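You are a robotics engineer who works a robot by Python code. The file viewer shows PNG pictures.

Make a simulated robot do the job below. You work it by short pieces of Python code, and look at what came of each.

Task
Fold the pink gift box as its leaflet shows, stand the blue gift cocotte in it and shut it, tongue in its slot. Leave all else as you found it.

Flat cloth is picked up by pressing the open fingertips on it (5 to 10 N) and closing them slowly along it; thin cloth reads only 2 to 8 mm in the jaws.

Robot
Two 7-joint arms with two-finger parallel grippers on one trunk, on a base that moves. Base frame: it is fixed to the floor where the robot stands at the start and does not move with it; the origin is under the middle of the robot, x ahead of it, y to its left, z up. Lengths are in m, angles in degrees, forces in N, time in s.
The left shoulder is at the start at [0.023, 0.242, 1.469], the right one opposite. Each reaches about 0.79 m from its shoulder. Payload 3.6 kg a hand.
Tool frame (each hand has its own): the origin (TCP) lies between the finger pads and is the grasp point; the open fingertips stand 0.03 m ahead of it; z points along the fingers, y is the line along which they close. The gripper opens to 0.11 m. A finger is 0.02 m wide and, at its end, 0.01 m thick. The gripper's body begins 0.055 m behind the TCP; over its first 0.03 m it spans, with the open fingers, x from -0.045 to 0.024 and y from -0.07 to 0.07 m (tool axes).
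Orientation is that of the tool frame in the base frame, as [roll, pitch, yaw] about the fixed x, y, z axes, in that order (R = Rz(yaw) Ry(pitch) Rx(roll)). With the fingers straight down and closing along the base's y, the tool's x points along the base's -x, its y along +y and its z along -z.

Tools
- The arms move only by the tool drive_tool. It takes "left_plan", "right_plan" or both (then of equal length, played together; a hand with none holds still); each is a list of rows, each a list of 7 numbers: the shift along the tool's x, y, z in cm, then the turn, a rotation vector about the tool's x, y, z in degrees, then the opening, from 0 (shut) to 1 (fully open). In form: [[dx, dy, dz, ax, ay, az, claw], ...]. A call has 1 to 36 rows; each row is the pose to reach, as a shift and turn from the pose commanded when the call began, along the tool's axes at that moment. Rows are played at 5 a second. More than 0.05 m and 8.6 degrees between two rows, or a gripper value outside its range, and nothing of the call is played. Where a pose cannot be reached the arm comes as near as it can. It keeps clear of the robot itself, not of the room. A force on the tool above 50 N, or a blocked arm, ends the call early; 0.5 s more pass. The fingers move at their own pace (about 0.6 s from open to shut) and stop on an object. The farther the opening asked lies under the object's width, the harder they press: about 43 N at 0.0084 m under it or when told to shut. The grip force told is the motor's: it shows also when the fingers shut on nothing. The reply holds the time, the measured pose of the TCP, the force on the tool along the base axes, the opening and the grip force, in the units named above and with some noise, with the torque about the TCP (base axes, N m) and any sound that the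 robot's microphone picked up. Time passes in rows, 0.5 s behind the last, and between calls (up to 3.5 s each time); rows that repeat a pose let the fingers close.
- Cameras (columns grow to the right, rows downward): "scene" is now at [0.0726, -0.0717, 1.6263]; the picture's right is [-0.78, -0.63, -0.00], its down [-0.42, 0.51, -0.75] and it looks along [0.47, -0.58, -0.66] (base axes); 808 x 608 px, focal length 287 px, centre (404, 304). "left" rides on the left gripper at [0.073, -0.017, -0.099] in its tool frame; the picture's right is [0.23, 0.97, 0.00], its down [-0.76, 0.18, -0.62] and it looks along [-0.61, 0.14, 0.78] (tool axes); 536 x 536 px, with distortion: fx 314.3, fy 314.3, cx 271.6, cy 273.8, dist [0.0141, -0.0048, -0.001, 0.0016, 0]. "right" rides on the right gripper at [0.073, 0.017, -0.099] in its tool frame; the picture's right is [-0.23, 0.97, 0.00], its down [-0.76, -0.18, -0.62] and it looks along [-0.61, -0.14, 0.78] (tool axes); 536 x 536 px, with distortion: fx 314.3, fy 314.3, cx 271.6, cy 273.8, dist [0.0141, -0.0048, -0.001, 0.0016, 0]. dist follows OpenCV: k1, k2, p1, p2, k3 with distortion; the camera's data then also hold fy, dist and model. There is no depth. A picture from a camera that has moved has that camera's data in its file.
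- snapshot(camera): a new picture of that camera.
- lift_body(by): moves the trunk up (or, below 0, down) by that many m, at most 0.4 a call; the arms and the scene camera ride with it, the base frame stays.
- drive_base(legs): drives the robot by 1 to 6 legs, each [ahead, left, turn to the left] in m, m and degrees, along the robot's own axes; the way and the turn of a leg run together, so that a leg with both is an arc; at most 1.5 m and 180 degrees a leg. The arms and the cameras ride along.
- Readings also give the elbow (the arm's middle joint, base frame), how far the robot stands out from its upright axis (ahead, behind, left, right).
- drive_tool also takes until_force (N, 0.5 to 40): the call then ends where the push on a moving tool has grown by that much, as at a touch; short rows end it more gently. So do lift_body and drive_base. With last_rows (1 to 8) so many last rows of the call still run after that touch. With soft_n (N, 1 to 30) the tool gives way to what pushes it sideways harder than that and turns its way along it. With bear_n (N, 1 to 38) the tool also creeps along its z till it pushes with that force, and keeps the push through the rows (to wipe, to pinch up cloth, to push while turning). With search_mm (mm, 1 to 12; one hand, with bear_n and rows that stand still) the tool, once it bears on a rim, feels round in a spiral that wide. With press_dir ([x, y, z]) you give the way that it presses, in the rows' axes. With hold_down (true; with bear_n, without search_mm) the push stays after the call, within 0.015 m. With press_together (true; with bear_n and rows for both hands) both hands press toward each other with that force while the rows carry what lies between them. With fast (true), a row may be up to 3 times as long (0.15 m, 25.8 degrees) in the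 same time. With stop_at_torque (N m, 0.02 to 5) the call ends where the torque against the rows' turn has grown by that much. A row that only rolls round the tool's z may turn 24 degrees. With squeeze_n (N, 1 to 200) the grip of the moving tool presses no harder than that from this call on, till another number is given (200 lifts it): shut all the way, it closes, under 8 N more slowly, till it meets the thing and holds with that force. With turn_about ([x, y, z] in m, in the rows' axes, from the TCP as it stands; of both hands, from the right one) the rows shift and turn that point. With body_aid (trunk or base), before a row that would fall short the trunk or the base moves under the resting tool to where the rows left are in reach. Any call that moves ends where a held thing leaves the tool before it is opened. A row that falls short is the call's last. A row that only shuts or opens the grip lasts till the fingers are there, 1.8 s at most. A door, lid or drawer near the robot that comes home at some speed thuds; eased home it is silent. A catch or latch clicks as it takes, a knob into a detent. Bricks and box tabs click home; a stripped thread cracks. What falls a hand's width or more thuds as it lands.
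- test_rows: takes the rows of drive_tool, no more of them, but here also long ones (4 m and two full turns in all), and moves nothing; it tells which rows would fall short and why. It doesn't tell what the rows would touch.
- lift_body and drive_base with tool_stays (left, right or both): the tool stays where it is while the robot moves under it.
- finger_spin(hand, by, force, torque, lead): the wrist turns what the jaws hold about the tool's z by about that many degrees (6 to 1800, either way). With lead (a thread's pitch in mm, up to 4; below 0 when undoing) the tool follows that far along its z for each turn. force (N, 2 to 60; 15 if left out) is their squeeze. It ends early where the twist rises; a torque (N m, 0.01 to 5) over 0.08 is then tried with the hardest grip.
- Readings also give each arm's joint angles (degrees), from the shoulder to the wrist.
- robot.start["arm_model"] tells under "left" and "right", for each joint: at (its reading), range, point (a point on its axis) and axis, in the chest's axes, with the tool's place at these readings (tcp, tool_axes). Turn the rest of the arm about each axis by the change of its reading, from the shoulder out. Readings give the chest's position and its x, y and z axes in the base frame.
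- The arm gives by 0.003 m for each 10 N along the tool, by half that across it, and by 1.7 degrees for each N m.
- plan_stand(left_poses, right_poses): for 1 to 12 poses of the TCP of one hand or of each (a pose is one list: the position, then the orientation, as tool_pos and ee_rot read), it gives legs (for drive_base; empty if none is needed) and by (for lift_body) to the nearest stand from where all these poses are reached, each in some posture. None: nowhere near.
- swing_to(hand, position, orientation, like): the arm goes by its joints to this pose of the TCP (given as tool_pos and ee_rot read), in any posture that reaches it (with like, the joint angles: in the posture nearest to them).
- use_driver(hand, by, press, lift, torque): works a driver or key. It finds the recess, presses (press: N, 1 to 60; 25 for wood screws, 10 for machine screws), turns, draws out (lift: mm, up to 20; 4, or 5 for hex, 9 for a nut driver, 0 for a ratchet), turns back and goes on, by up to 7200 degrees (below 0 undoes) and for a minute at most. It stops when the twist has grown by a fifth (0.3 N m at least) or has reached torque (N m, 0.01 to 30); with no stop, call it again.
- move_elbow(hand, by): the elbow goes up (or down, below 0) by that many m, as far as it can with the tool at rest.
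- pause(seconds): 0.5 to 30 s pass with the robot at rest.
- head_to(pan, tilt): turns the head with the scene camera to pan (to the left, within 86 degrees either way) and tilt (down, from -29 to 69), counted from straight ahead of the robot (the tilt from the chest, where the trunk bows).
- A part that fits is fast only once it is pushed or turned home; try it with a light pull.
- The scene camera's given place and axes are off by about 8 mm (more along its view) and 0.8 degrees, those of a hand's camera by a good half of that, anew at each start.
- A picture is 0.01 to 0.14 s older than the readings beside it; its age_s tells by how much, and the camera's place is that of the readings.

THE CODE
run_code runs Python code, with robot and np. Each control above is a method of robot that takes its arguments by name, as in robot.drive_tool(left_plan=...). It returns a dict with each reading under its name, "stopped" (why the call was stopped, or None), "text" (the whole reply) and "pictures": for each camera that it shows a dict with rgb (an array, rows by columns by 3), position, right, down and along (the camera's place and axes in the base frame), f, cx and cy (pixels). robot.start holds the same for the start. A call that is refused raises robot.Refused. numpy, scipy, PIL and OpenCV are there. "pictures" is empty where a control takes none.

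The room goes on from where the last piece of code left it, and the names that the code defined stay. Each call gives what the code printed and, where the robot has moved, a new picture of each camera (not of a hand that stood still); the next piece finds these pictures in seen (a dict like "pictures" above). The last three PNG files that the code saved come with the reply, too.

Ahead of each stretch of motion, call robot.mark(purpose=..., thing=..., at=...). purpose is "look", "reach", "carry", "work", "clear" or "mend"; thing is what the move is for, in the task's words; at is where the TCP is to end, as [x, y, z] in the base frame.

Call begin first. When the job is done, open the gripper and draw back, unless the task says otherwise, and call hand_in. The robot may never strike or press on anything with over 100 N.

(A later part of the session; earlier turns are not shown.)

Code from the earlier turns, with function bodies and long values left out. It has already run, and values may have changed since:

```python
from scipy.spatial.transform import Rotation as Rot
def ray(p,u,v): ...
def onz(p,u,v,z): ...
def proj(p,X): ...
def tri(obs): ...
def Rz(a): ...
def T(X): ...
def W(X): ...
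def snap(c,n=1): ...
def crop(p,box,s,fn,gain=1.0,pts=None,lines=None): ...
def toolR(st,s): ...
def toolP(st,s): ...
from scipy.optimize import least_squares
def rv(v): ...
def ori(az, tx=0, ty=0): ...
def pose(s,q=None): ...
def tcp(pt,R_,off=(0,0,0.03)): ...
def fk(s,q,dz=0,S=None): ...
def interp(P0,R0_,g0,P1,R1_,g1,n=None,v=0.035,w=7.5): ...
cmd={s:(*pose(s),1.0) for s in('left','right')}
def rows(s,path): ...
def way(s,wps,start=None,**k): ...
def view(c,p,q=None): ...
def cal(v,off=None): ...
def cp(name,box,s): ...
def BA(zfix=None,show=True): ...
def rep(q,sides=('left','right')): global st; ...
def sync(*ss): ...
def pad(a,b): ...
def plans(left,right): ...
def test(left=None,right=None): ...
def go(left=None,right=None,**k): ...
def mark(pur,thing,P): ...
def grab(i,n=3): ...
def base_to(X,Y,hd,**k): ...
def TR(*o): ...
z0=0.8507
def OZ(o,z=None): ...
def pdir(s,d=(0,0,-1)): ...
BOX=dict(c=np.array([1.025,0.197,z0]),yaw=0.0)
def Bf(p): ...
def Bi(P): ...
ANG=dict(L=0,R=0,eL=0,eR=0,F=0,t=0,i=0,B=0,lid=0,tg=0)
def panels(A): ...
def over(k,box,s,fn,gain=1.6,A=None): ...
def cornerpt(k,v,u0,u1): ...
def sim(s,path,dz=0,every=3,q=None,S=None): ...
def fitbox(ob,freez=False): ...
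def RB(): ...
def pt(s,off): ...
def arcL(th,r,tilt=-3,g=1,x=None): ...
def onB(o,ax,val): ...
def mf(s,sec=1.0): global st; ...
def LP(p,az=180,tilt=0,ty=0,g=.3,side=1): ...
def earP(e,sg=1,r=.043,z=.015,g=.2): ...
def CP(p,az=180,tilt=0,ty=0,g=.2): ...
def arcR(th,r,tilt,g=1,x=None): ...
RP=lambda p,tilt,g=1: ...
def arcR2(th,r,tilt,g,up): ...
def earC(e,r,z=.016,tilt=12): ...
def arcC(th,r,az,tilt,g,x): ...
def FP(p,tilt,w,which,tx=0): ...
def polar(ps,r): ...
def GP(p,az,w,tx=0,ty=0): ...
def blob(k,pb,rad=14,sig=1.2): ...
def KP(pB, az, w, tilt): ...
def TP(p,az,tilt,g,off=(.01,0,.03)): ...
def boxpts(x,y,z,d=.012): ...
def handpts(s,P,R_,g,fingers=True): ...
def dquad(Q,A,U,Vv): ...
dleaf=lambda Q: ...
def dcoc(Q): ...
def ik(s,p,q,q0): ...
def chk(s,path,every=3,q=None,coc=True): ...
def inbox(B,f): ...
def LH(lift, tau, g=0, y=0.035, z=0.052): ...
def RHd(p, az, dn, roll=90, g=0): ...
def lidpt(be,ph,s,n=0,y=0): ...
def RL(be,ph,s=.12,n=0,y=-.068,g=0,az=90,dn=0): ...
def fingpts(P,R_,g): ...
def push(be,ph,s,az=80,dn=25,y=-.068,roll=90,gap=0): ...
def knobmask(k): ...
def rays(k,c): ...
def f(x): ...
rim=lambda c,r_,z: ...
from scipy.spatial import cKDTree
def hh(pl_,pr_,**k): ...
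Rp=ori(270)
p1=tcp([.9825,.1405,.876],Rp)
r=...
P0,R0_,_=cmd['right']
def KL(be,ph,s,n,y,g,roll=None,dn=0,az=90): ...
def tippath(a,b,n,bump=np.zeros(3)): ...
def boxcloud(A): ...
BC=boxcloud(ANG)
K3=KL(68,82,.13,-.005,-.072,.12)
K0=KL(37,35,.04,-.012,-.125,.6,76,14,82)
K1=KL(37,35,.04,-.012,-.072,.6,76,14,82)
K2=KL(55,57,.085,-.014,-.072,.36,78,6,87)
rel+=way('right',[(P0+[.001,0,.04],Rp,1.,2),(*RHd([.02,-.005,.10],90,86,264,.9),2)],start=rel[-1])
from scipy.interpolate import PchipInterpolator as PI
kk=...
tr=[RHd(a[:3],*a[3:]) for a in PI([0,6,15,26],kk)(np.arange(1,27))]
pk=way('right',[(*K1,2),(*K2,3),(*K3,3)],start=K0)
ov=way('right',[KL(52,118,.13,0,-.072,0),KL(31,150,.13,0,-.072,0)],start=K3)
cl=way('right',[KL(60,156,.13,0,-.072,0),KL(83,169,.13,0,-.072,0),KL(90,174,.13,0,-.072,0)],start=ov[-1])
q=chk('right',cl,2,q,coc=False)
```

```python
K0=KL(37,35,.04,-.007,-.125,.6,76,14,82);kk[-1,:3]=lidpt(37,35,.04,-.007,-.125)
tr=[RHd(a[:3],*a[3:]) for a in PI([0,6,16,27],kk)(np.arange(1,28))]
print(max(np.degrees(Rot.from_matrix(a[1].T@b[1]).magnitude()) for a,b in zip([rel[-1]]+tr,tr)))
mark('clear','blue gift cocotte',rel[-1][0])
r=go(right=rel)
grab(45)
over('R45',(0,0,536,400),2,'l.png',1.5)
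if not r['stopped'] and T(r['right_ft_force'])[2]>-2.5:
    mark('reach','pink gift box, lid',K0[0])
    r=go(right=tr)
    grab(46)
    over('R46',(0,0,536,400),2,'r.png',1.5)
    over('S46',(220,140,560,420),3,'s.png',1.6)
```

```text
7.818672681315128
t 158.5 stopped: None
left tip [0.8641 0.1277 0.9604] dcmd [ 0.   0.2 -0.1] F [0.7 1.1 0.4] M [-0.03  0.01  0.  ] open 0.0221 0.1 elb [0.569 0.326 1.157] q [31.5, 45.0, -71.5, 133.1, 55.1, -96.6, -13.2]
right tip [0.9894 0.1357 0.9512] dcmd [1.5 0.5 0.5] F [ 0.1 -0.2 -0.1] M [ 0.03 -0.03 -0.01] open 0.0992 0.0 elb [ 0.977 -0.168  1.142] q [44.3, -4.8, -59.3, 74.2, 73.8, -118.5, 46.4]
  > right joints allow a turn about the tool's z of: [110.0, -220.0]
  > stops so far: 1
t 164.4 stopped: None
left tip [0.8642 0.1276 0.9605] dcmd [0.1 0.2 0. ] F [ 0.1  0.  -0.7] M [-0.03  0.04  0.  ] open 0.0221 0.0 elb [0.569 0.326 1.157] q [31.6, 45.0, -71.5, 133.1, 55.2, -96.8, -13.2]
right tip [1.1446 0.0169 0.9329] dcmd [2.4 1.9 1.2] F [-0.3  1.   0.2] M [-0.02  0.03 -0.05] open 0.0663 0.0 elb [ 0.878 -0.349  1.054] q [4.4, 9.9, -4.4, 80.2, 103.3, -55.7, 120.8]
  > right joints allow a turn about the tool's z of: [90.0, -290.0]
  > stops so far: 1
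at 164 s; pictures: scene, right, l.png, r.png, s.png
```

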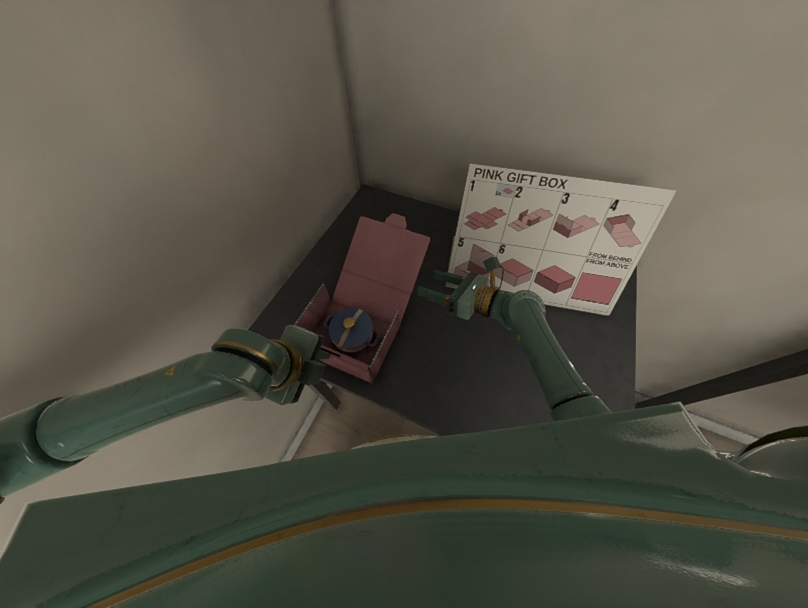

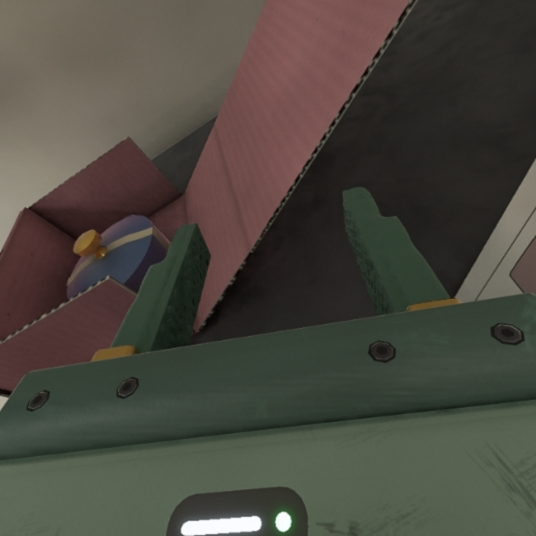

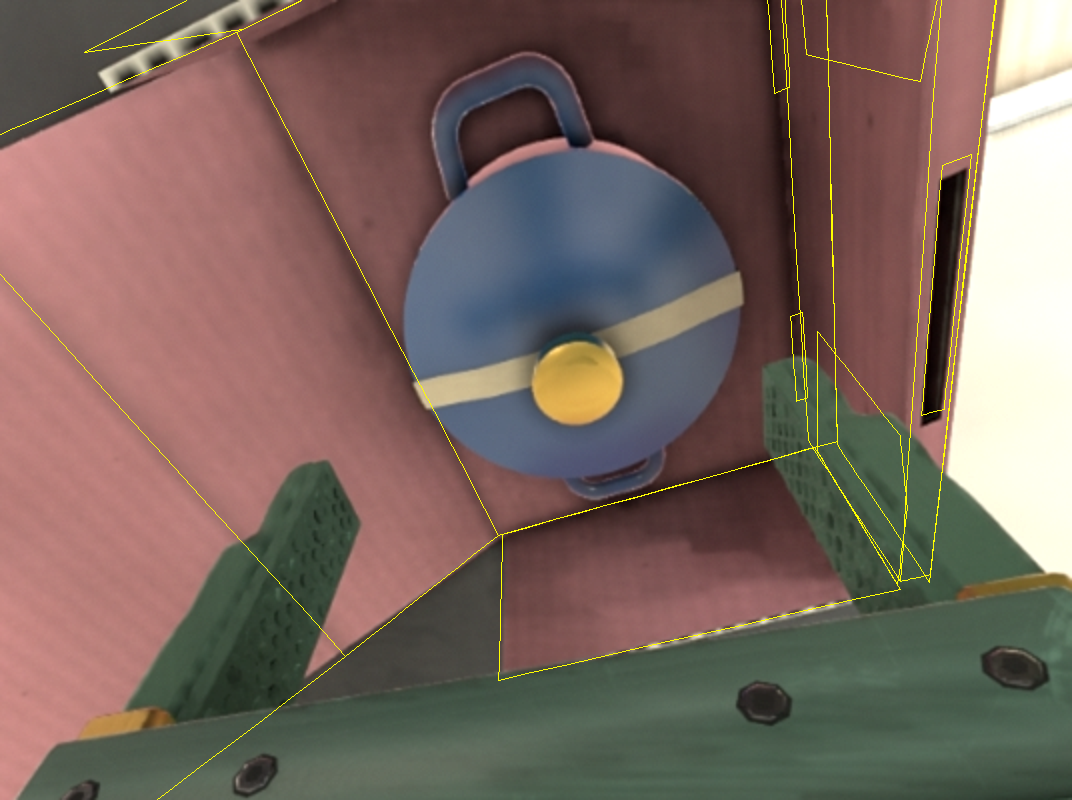

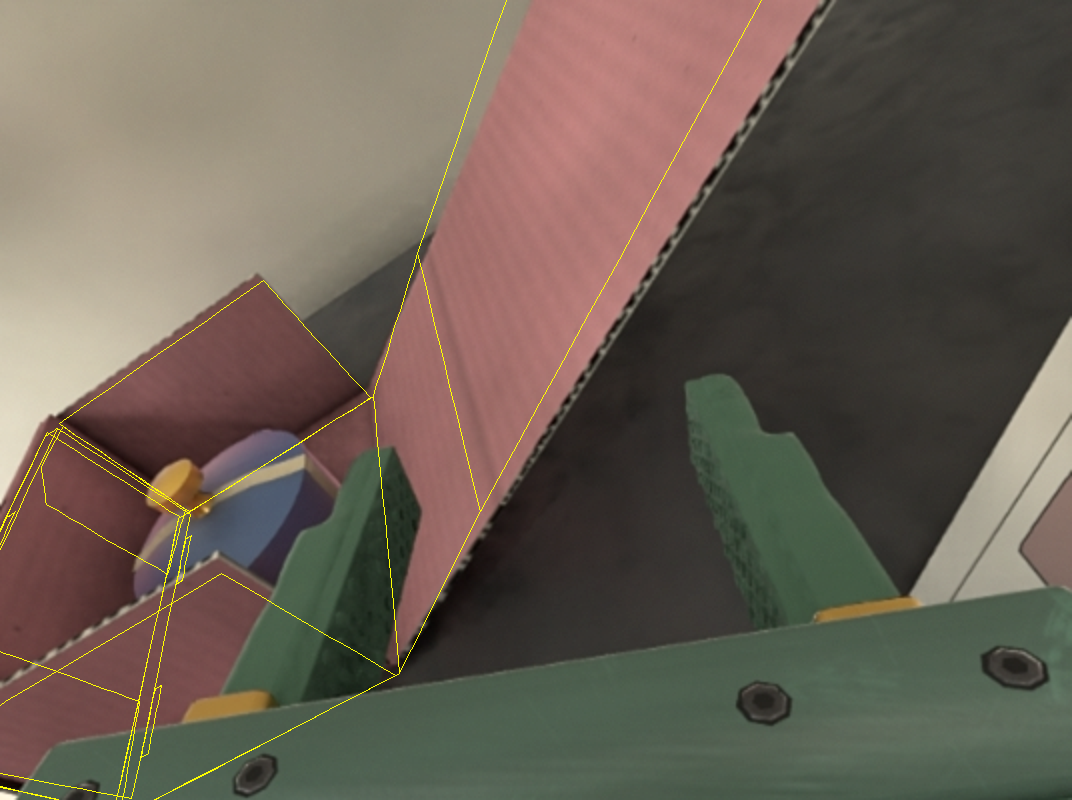

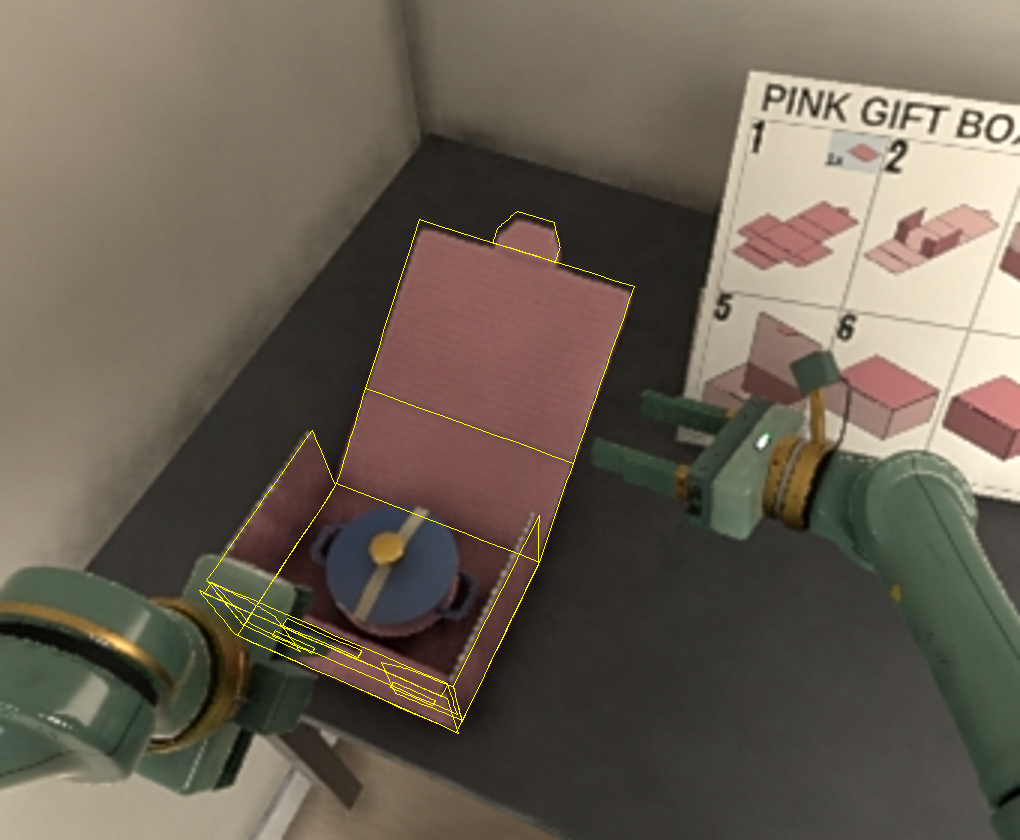

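```python
ANG.update(B=33,lid=-2.5,R=91,L=89.5);BOX['c']=np.array([.968,.1412,z0])
def gaps(p,be,ph):
    Q=Bi(fingpts(*p));h=len(Q)//2;a=np.radians(ph);d=(Q-lidpt(be,ph,0))@[np.sin(a),0,-np.cos(a)];ok=Q[:,1]>-.097
    return d[:h][ok[:h]].min()-.0015,-d[h:][ok[h:]].max()-.0015
def KO(be,ph,s,y,g,roll=None,dn=0,az=90,gap=0):
    n=0
    for _ in range(2): n+=gap-gaps(KL(be,ph,s,n,y,g,roll,dn,az),be,ph)[0]
    return KL(be,ph,s,n,y,g,roll,dn,az)
K1=KO(33,30.5,.04,-.074,.6,72,12,83,gap=.009);K2=KO(52,55,.085,-.072,.36,74,5,87);K3=KO(67,82,.13,-.072,.12)
print(gaps(K1,33,30.5),gaps(K2,52,55),gaps(K3,67,82))
Kh=(K1[0]+[-.003,-.032,.003],K1[1],.6)
pk=way('right',[(*Kh,1),(*K1,2),(*K2,3),(*K3,4)]);chk('right',pk,2,coc=False)
mark('work','pink gift box, lid',K3[0])
r=go(right=pk)
grab(47);ANG.update(B=67,lid=15)
over('R47',(0,0,536,400),2.2,'r.png',1.5)
over('S47',(220,140,560,420),3,'s.png',1.6)
over('L47',(130,0,536,380),2.6,'l.png',1.6)
```

```text
(np.float64(0.00899999999999995), np.float64(0.021307281355967093)) (np.float64(-1.687018580387445e-16), np.float64(0.026717844457915155)) (np.float64(-2.8189256484623115e-18), np.float64(0.010199999999999808))
r 1 [  9.   6.  -5.  71. 106. -56. 118.] e0.0 elb [ 0.891 -0.313  1.057] leaf 0.038/0.082  tab 0.022/0.059
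r 3 [ 10.   5.  -6.  73. 106. -57. 119.] e0.0 elb [ 0.893 -0.307  1.058] leaf 0.045/0.087  tab 0.040/0.075
r 5 [  9.   7.  -7.  81. 109. -59. 122.] e0.0 elb [ 0.892 -0.317  1.057] leaf 0.067/0.106  tab 0.079/0.111
r 7 [  6.   7.  -8.  89. 108. -58. 123.] e0.0 elb [ 0.88  -0.328  1.054] leaf 0.096/0.134  tab 0.107/0.135
r 9 [  4.   8.  -9.  97. 107. -58. 123.] e0.0 elb [ 0.869 -0.337  1.053] leaf 0.126/0.161  tab 0.136/0.153
t 167.0 stopped: None
left tip [0.8643 0.1276 0.9604] dcmd [ 0.2  0.1 -0.1] F [0.  0.2 0.2] M [0.03 0.02 0.  ] open 0.0221 0.1 elb [0.569 0.326 1.157] q [31.5, 45.0, -71.5, 133.1, 55.2, -96.7, -13.2]
right tip [1.0937 0.07   1.0605] dcmd [2.7 0.8 0.2] F [ 0.5 -0.4  0.3] M [0.03 0.02 0.03] open 0.0263 0.5 elb [ 0.868 -0.334  1.054] q [4.2, 7.3, -8.3, 96.2, 107.6, -58.8, 122.9]
  > right joints allow a turn about the tool's z of: [100.0, -140.0]
  > stops so far: 1
at 167 s; pictures: scene, right, r.png, s.png, l.png
```

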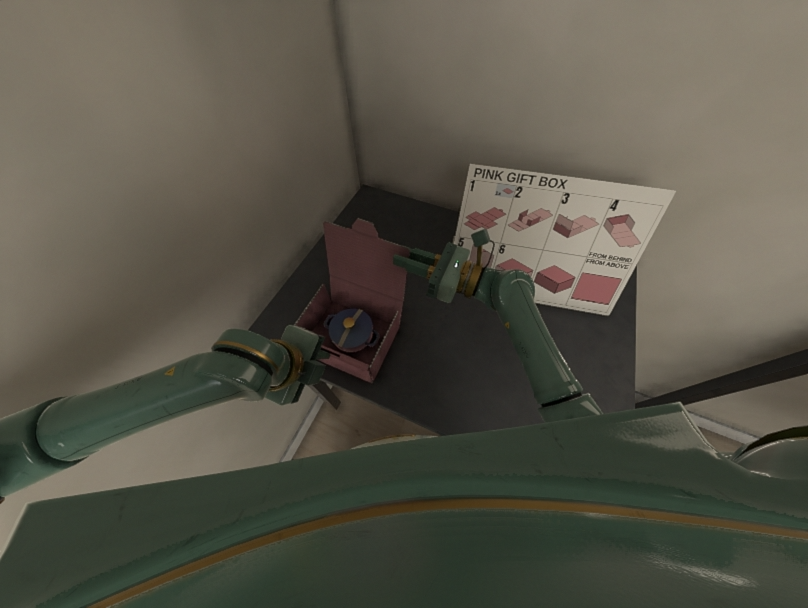

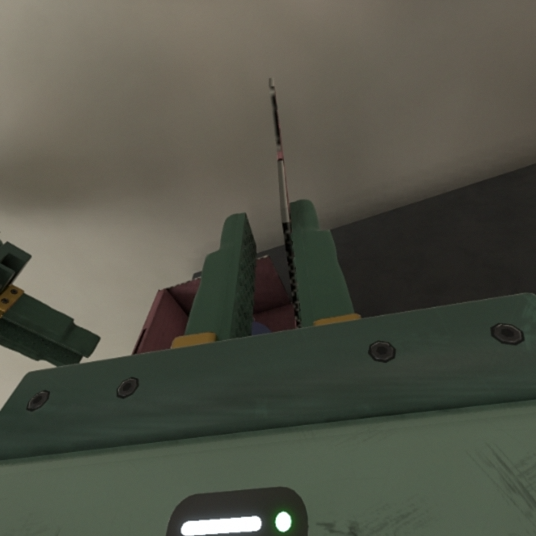

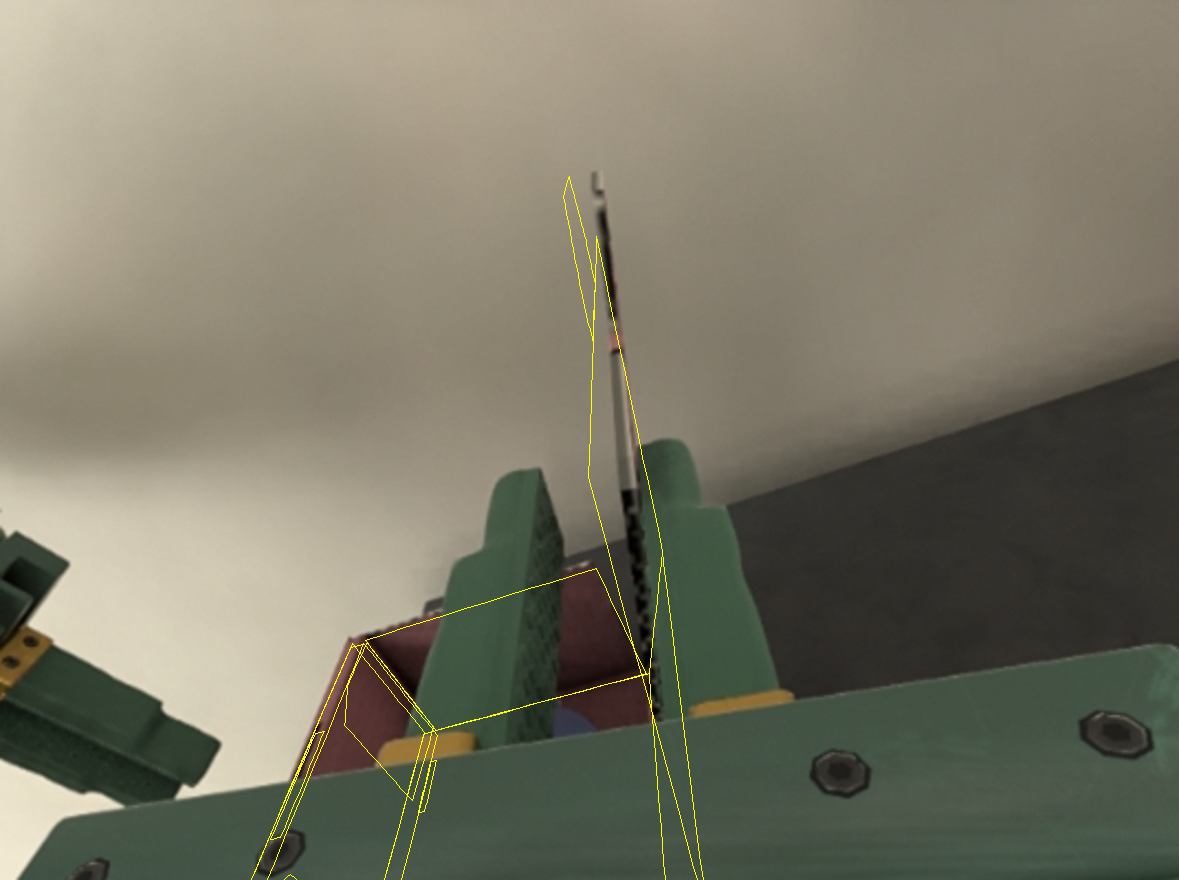

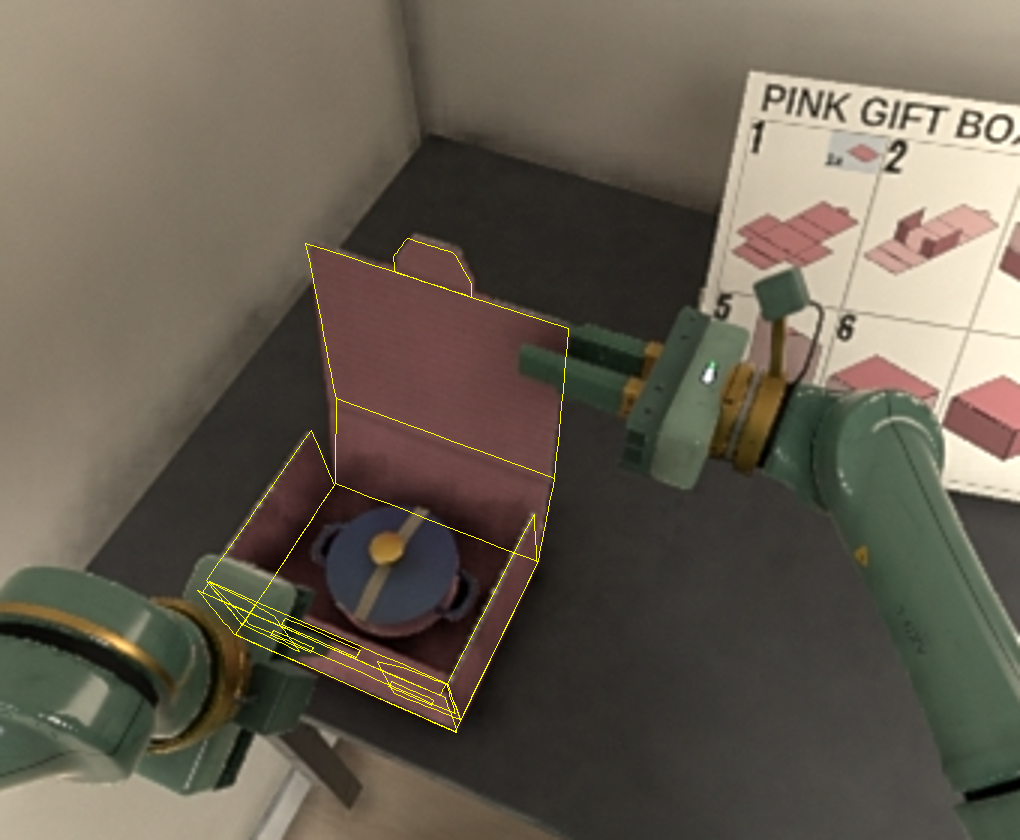

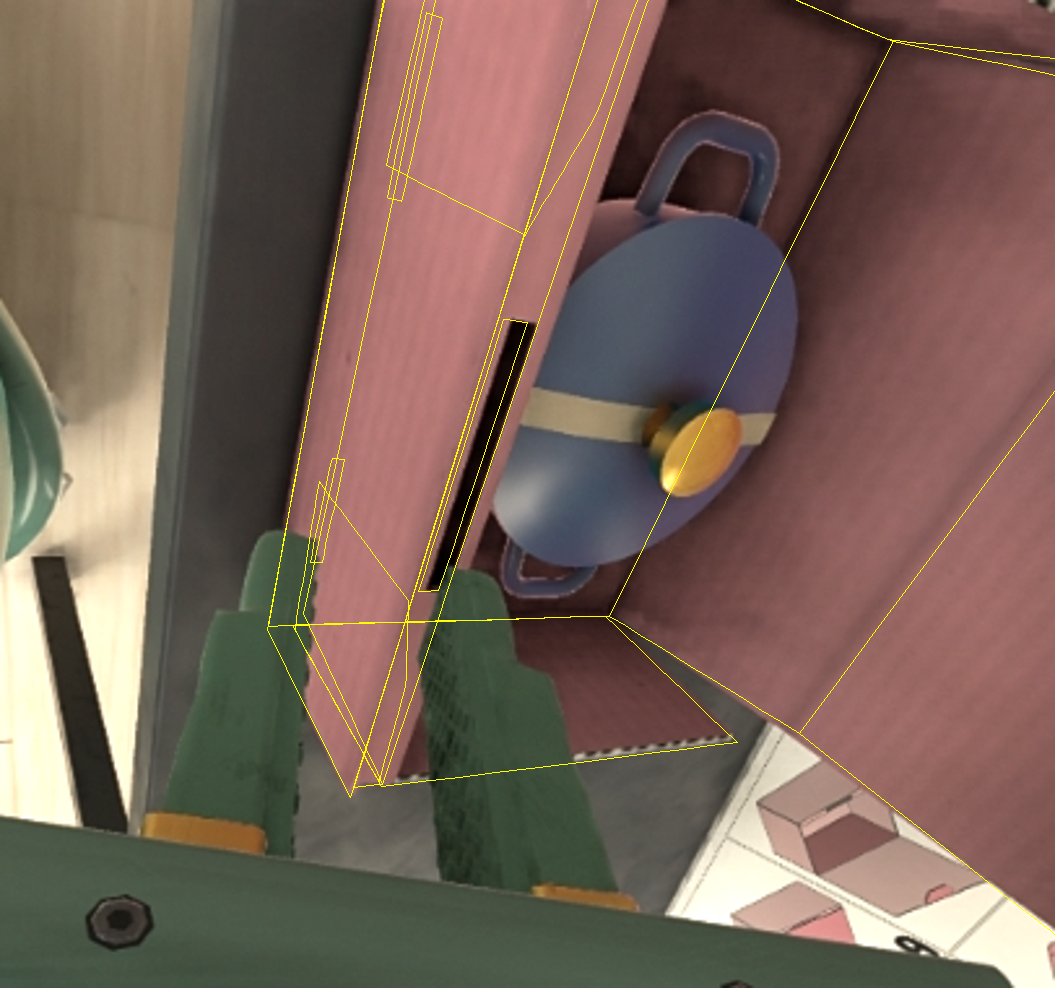

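```python
sync('right')
K4=KL(73,83,.13,0,-.072,0)
r=go(right=[K4],squeeze_n=25)
def lidstate():
    P,R_=pose('right');t=Bi(P+R_[:,2]*.018);x=R_[:,0]@RB();ph=np.degrees(np.arctan2(x[2],x[0]))%360
    o=least_squares(lambda a:(lidpt(a[0],ph,a[1]/1000)-t)[[0,2]]*1000,[60,130]);print('be,s',o.x,'ph',ph,'z axis',(R_[:,2]@RB()).round(3));return o.x[0],ph,o.x[1]/1000
be,ph,s_=lidstate()
grab(48);ANG.update(B=be,lid=ph-be)
over('R48',(100,40,400,340),3.4,'r.png',1.5)
over('S48',(220,140,560,420),3,'s.png',1.6)
```

```text
t 168.1 stopped: None
left tip [0.864  0.1274 0.9606] dcmd [-0.1 -0.1  0.1] F [-0.9 -0.3 -0.7] M [0.04 0.06 0.03] open 0.0221 0.1 elb [0.569 0.326 1.157] q [31.5, 45.0, -71.5, 133.1, 55.2, -96.7, -13.2]
right tip [1.0827 0.0705 1.063 ] dcmd [-2.4  1.3  0.2] F [ 0.4 -0.7  1.2] M [-0.06  0.11  0.03] open 0.0022 15.5 elb [ 0.866 -0.335  1.053] q [3.0, 7.3, -9.0, 98.4, 105.8, -57.9, 123.4]
  > right joints allow a turn about the tool's z of: [100.0, -140.0]
  > stops so far: 1
be,s [ 74.9724 129.3515] ph 82.80183377197191 z axis [-0.004  1.    -0.002]
at 168 s; pictures: scene, right, r.png, s.png
```

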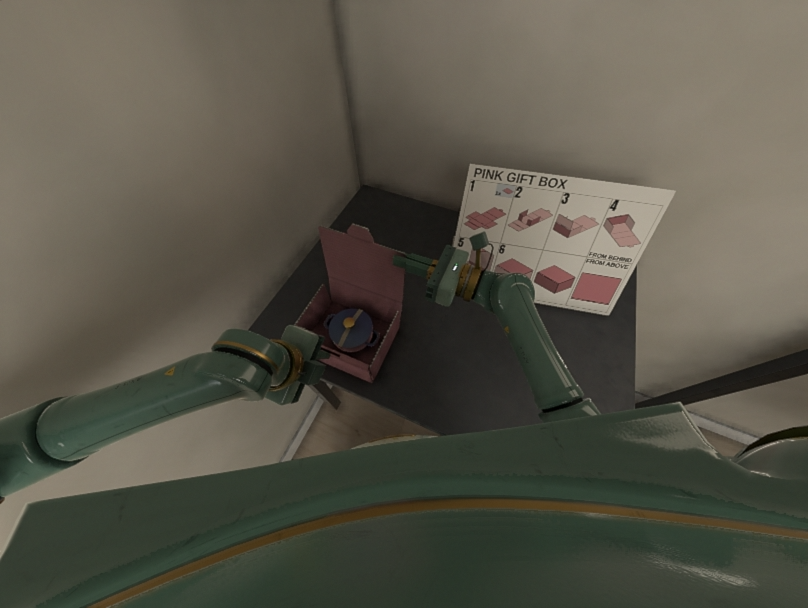

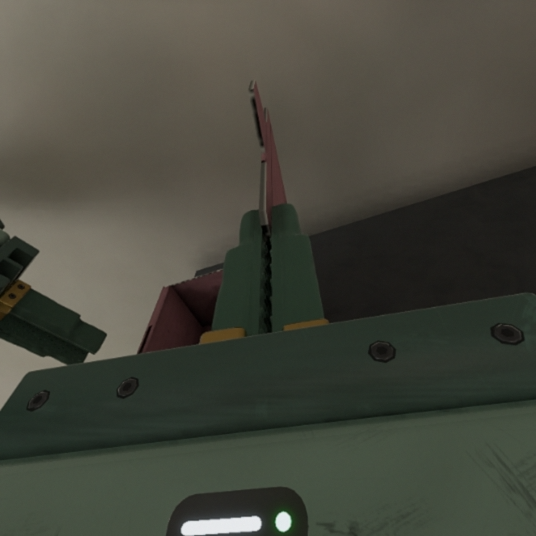

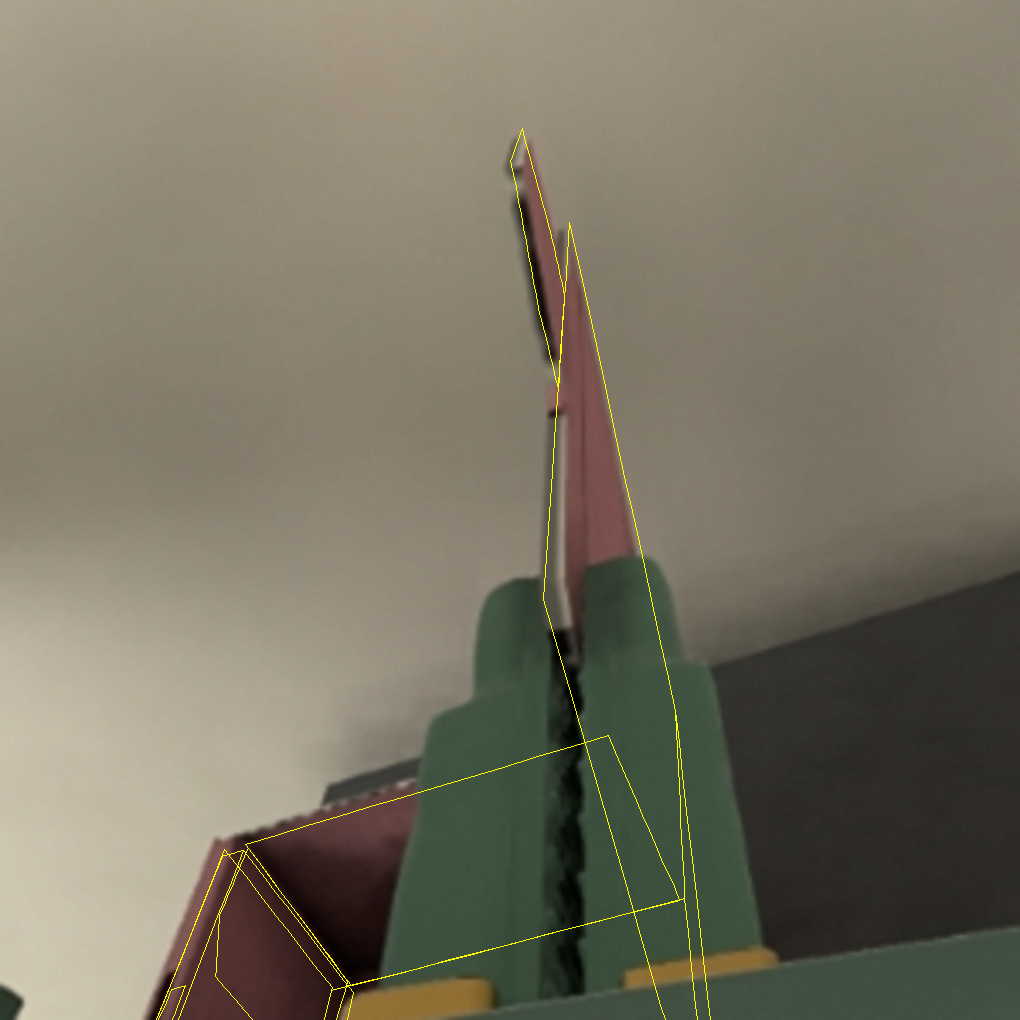

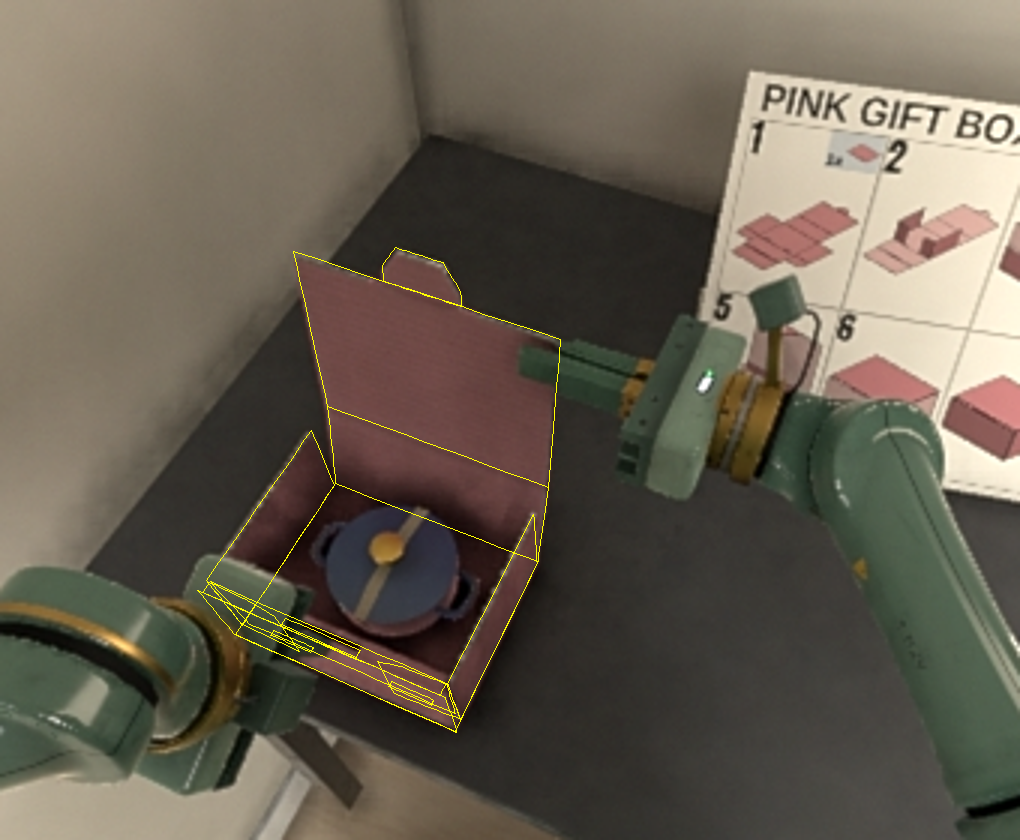

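```python
sync()
yR=Bi(cmd['right'][0])[1]+.03;sR=.130
def HL(be,ph,dx=0,dz=0,g=0,n=0,y=None): p=KL(be,ph,sR,n,yR if y is None else y,g);return (p[0]+RB()@[dx,0,dz],p[1],g)
ov=[HL(75+(32-75)*u,83+(149-83)*u) for u in np.linspace(0,1,12)[1:]]
def FC(x,z,t=30,y=0):  # left: far lower corner of the shut fingertips at (x,z)
    a=np.radians(t);return CP([x-.009*np.cos(a),y,z-.009*np.sin(a)],90,0,-t,0)
pl=[cmd['left']]*4+way('left',[(*FC(-.03,.152,28),7)])
chk('left',pl,4,coc=False);test(left=pl,right=ov)
mark('work','pink gift box, lid',ov[-1][0])
r=go(left=pl,right=ov)
be,ph,s_=lidstate()
grab(49);ANG.update(B=be,lid=ph-be)
over('R49',(0,0,536,400),2.2,'r.png',1.5)
over('S49',(220,190,500,420),3.6,'s.png',1.6)
over('L49',(130,0,536,380),2.6,'l.png',1.6)
```

```text
l 3 [ 31.  45. -72. 133.  55. -97. -13.] e0.0 elb [0.569 0.326 1.156] leaf 0.366/0.452  tab 0.103/0.218
l 7 [ 35.  43. -69. 130.  57. -96. -15.] e0.0 elb [0.591 0.327 1.159] leaf 0.350/0.438  tab 0.126/0.236
l 10 [ 38.  41. -68. 128.  58. -96. -16.] e0.0 elb [0.607 0.327 1.162] leaf 0.339/0.427  tab 0.144/0.249
test: every row is in reach
t 170.7 stopped: None
left tip [0.9319 0.1405 0.9995] dcmd [ 1.8 -0.6  1. ] F [ 0.2  0.1 -0.1] M [-0.    0.04  0.02] open 0.0001 24.5 elb [0.611 0.329 1.162] q [38.3, 40.5, -67.7, 128.2, 58.6, -95.4, -16.6]
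right tip [1.0057 0.0686 0.9649] dcmd [-0.6 -1.9  0.9] F [0.2 1.1 2.7] M [-0.   -0.09  0.3 ] open 0.0019 26.3 elb [ 0.788 -0.321  1.05 ] q [-7.1, -2.9, -6.0, 87.2, 112.3, -62.8, 32.9]
  > left joints allow a turn about the tool's z of: [200.0, -230.0]
  > right joints allow a turn about the tool's z of: [180.0, 0.0]
  > stops so far: 1
be,s [84.668  53.8862] ph 149.29965521418518 z axis [-0.001  1.     0.008]
at 171 s; pictures: scene, right, left, r.png, s.png, l.png
```

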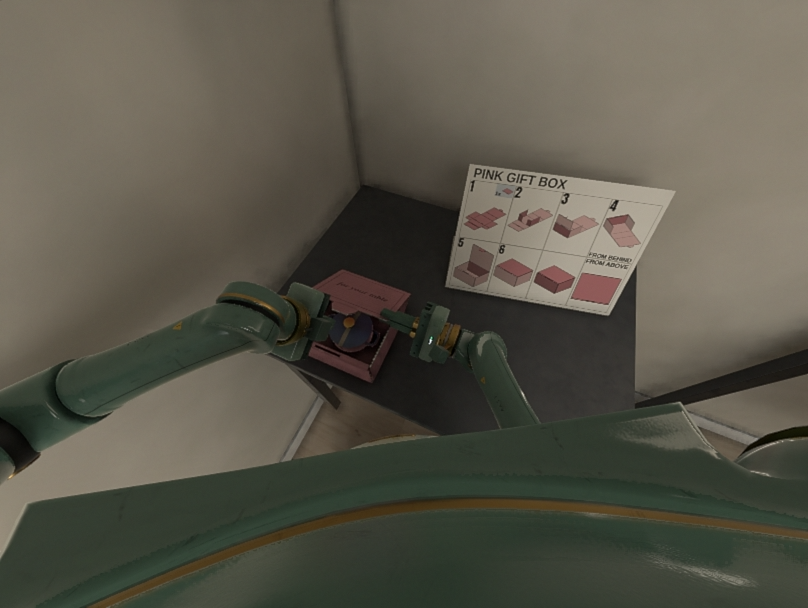

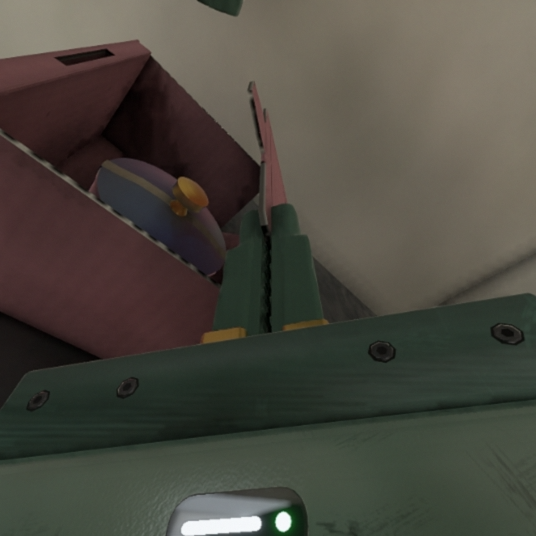

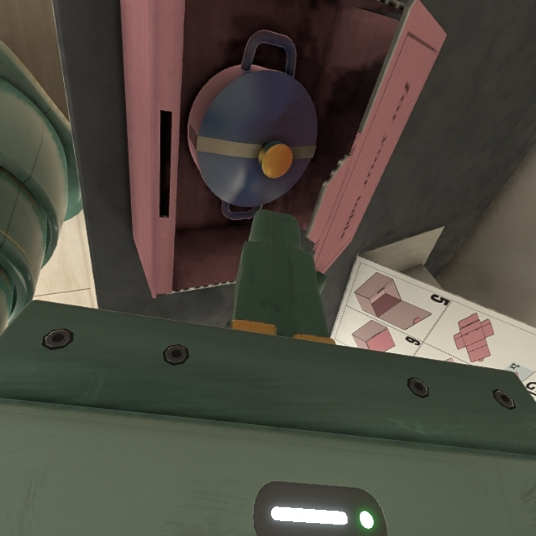

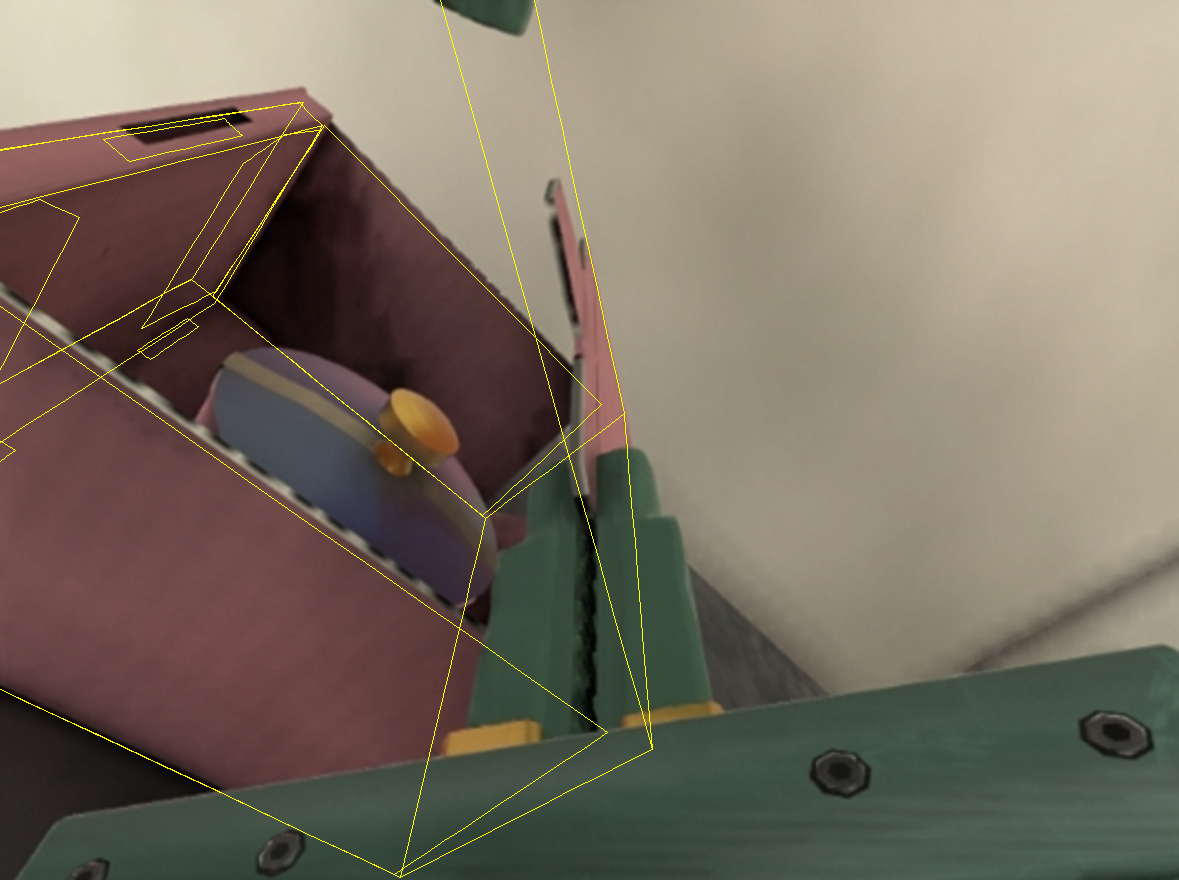

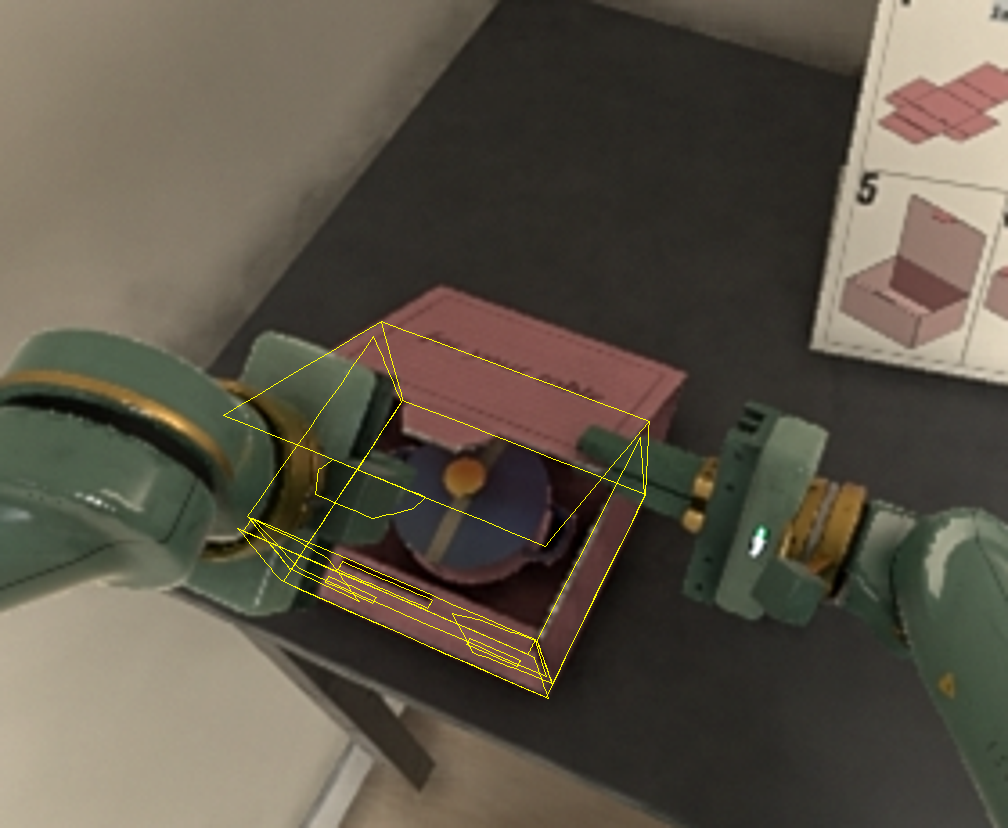

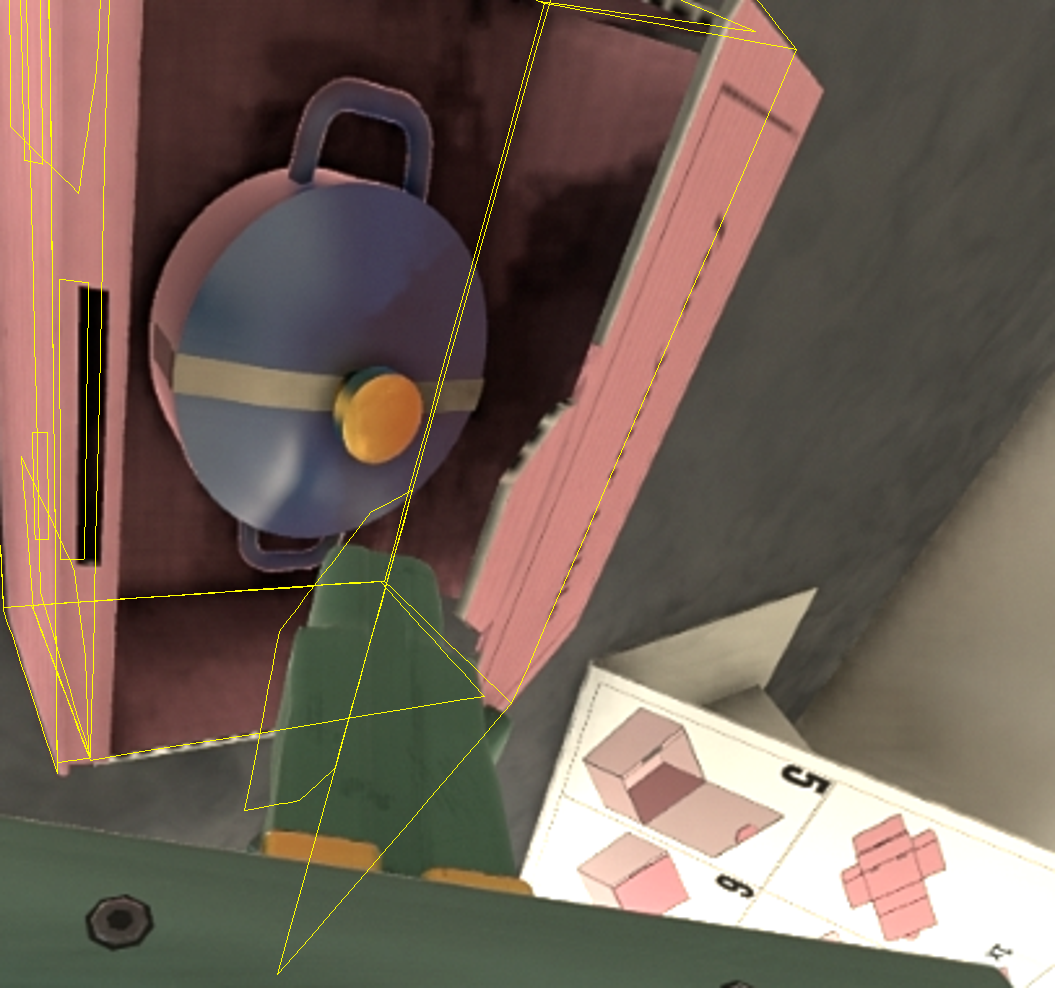

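```python
ANG.update(B=32.5,lid=149.3-32.5)
Rr=cp('R49',(0,0),2.2);Ll=cp('L49',(130,0),2.6)
print('slot rear-left',Bi(TR(Rr(251,119),Ll(109,291))),'rear-right',Bi(TR(Rr(143,143),Ll(101,566))))
print('slot front-left',Bi(TR(Rr(236,108),Ll(79,287))),'front-right',Bi(TR(Rr(120,127),Ll(78,565))))
print('tongue tip L',Bi(TR(Rr(556,179),Ll(505,482))),'R',Bi(TR(Rr(550,201),Ll(460,617))))
print('tongue root R by plane',onB(Rr(579,354),1,-.028),'root L',onB(Ll(597,346),1,.028),'model',lidpt(32.5,149.3,.149),lidpt(32.5,149.3,.179))
print('left tip by right cam',onB(Rr(521,35),1,-.009),onB(Rr(527,28),1,.009),'kin',pt('left',[0,.009,.03]),pt('left',[0,-.009,.03]))
over('R49',(0,0,330,260),3.4,'r.png',1.5)
over('L49',(130,0,536,380),2.6,'l.png',1.6)
```

```text
[0.8987 0.171  0.9383] [[2.3, 1.4], [-2.7, 0.4]]
[0.8991 0.1121 0.9379] [[2.5, 1.7], [-1.7, 0.5]]
slot rear-left [-0.0693  0.0298  0.0876] rear-right [-0.0689 -0.0291  0.0872]
[0.8941 0.1709 0.9374] [[1.3, 0.8], [-1.5, 0.2]]
[0.8944 0.1122 0.937 ] [[2.0, 1.4], [-1.3, 0.4]]
slot front-left [-0.0739  0.0297  0.0867] front-right [-0.0736 -0.029   0.0863]
[0.9638 0.1583 0.9892] [[-0.6, -0.0], [0.7, 0.2]]
[0.9644 0.1265 0.9889] [[-0.1, -0.0], [0.1, 0.0]]
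tongue tip L [-0.0042  0.0171  0.1385] R [-0.0036 -0.0147  0.1382]
tongue root R by plane [ 0.0234 -0.028   0.1215] root L [0.0657 0.028  0.0796] model [0.0213 0.     0.1228] [-0.0045  0.      0.1381]
left tip by right cam [-0.0288 -0.009   0.1553] [-0.0299  0.009   0.1564] kin [-0.0282 -0.0007  0.153 ] [-0.0441 -0.0007  0.1446]
at 171 s; pictures: r.png, l.png
```

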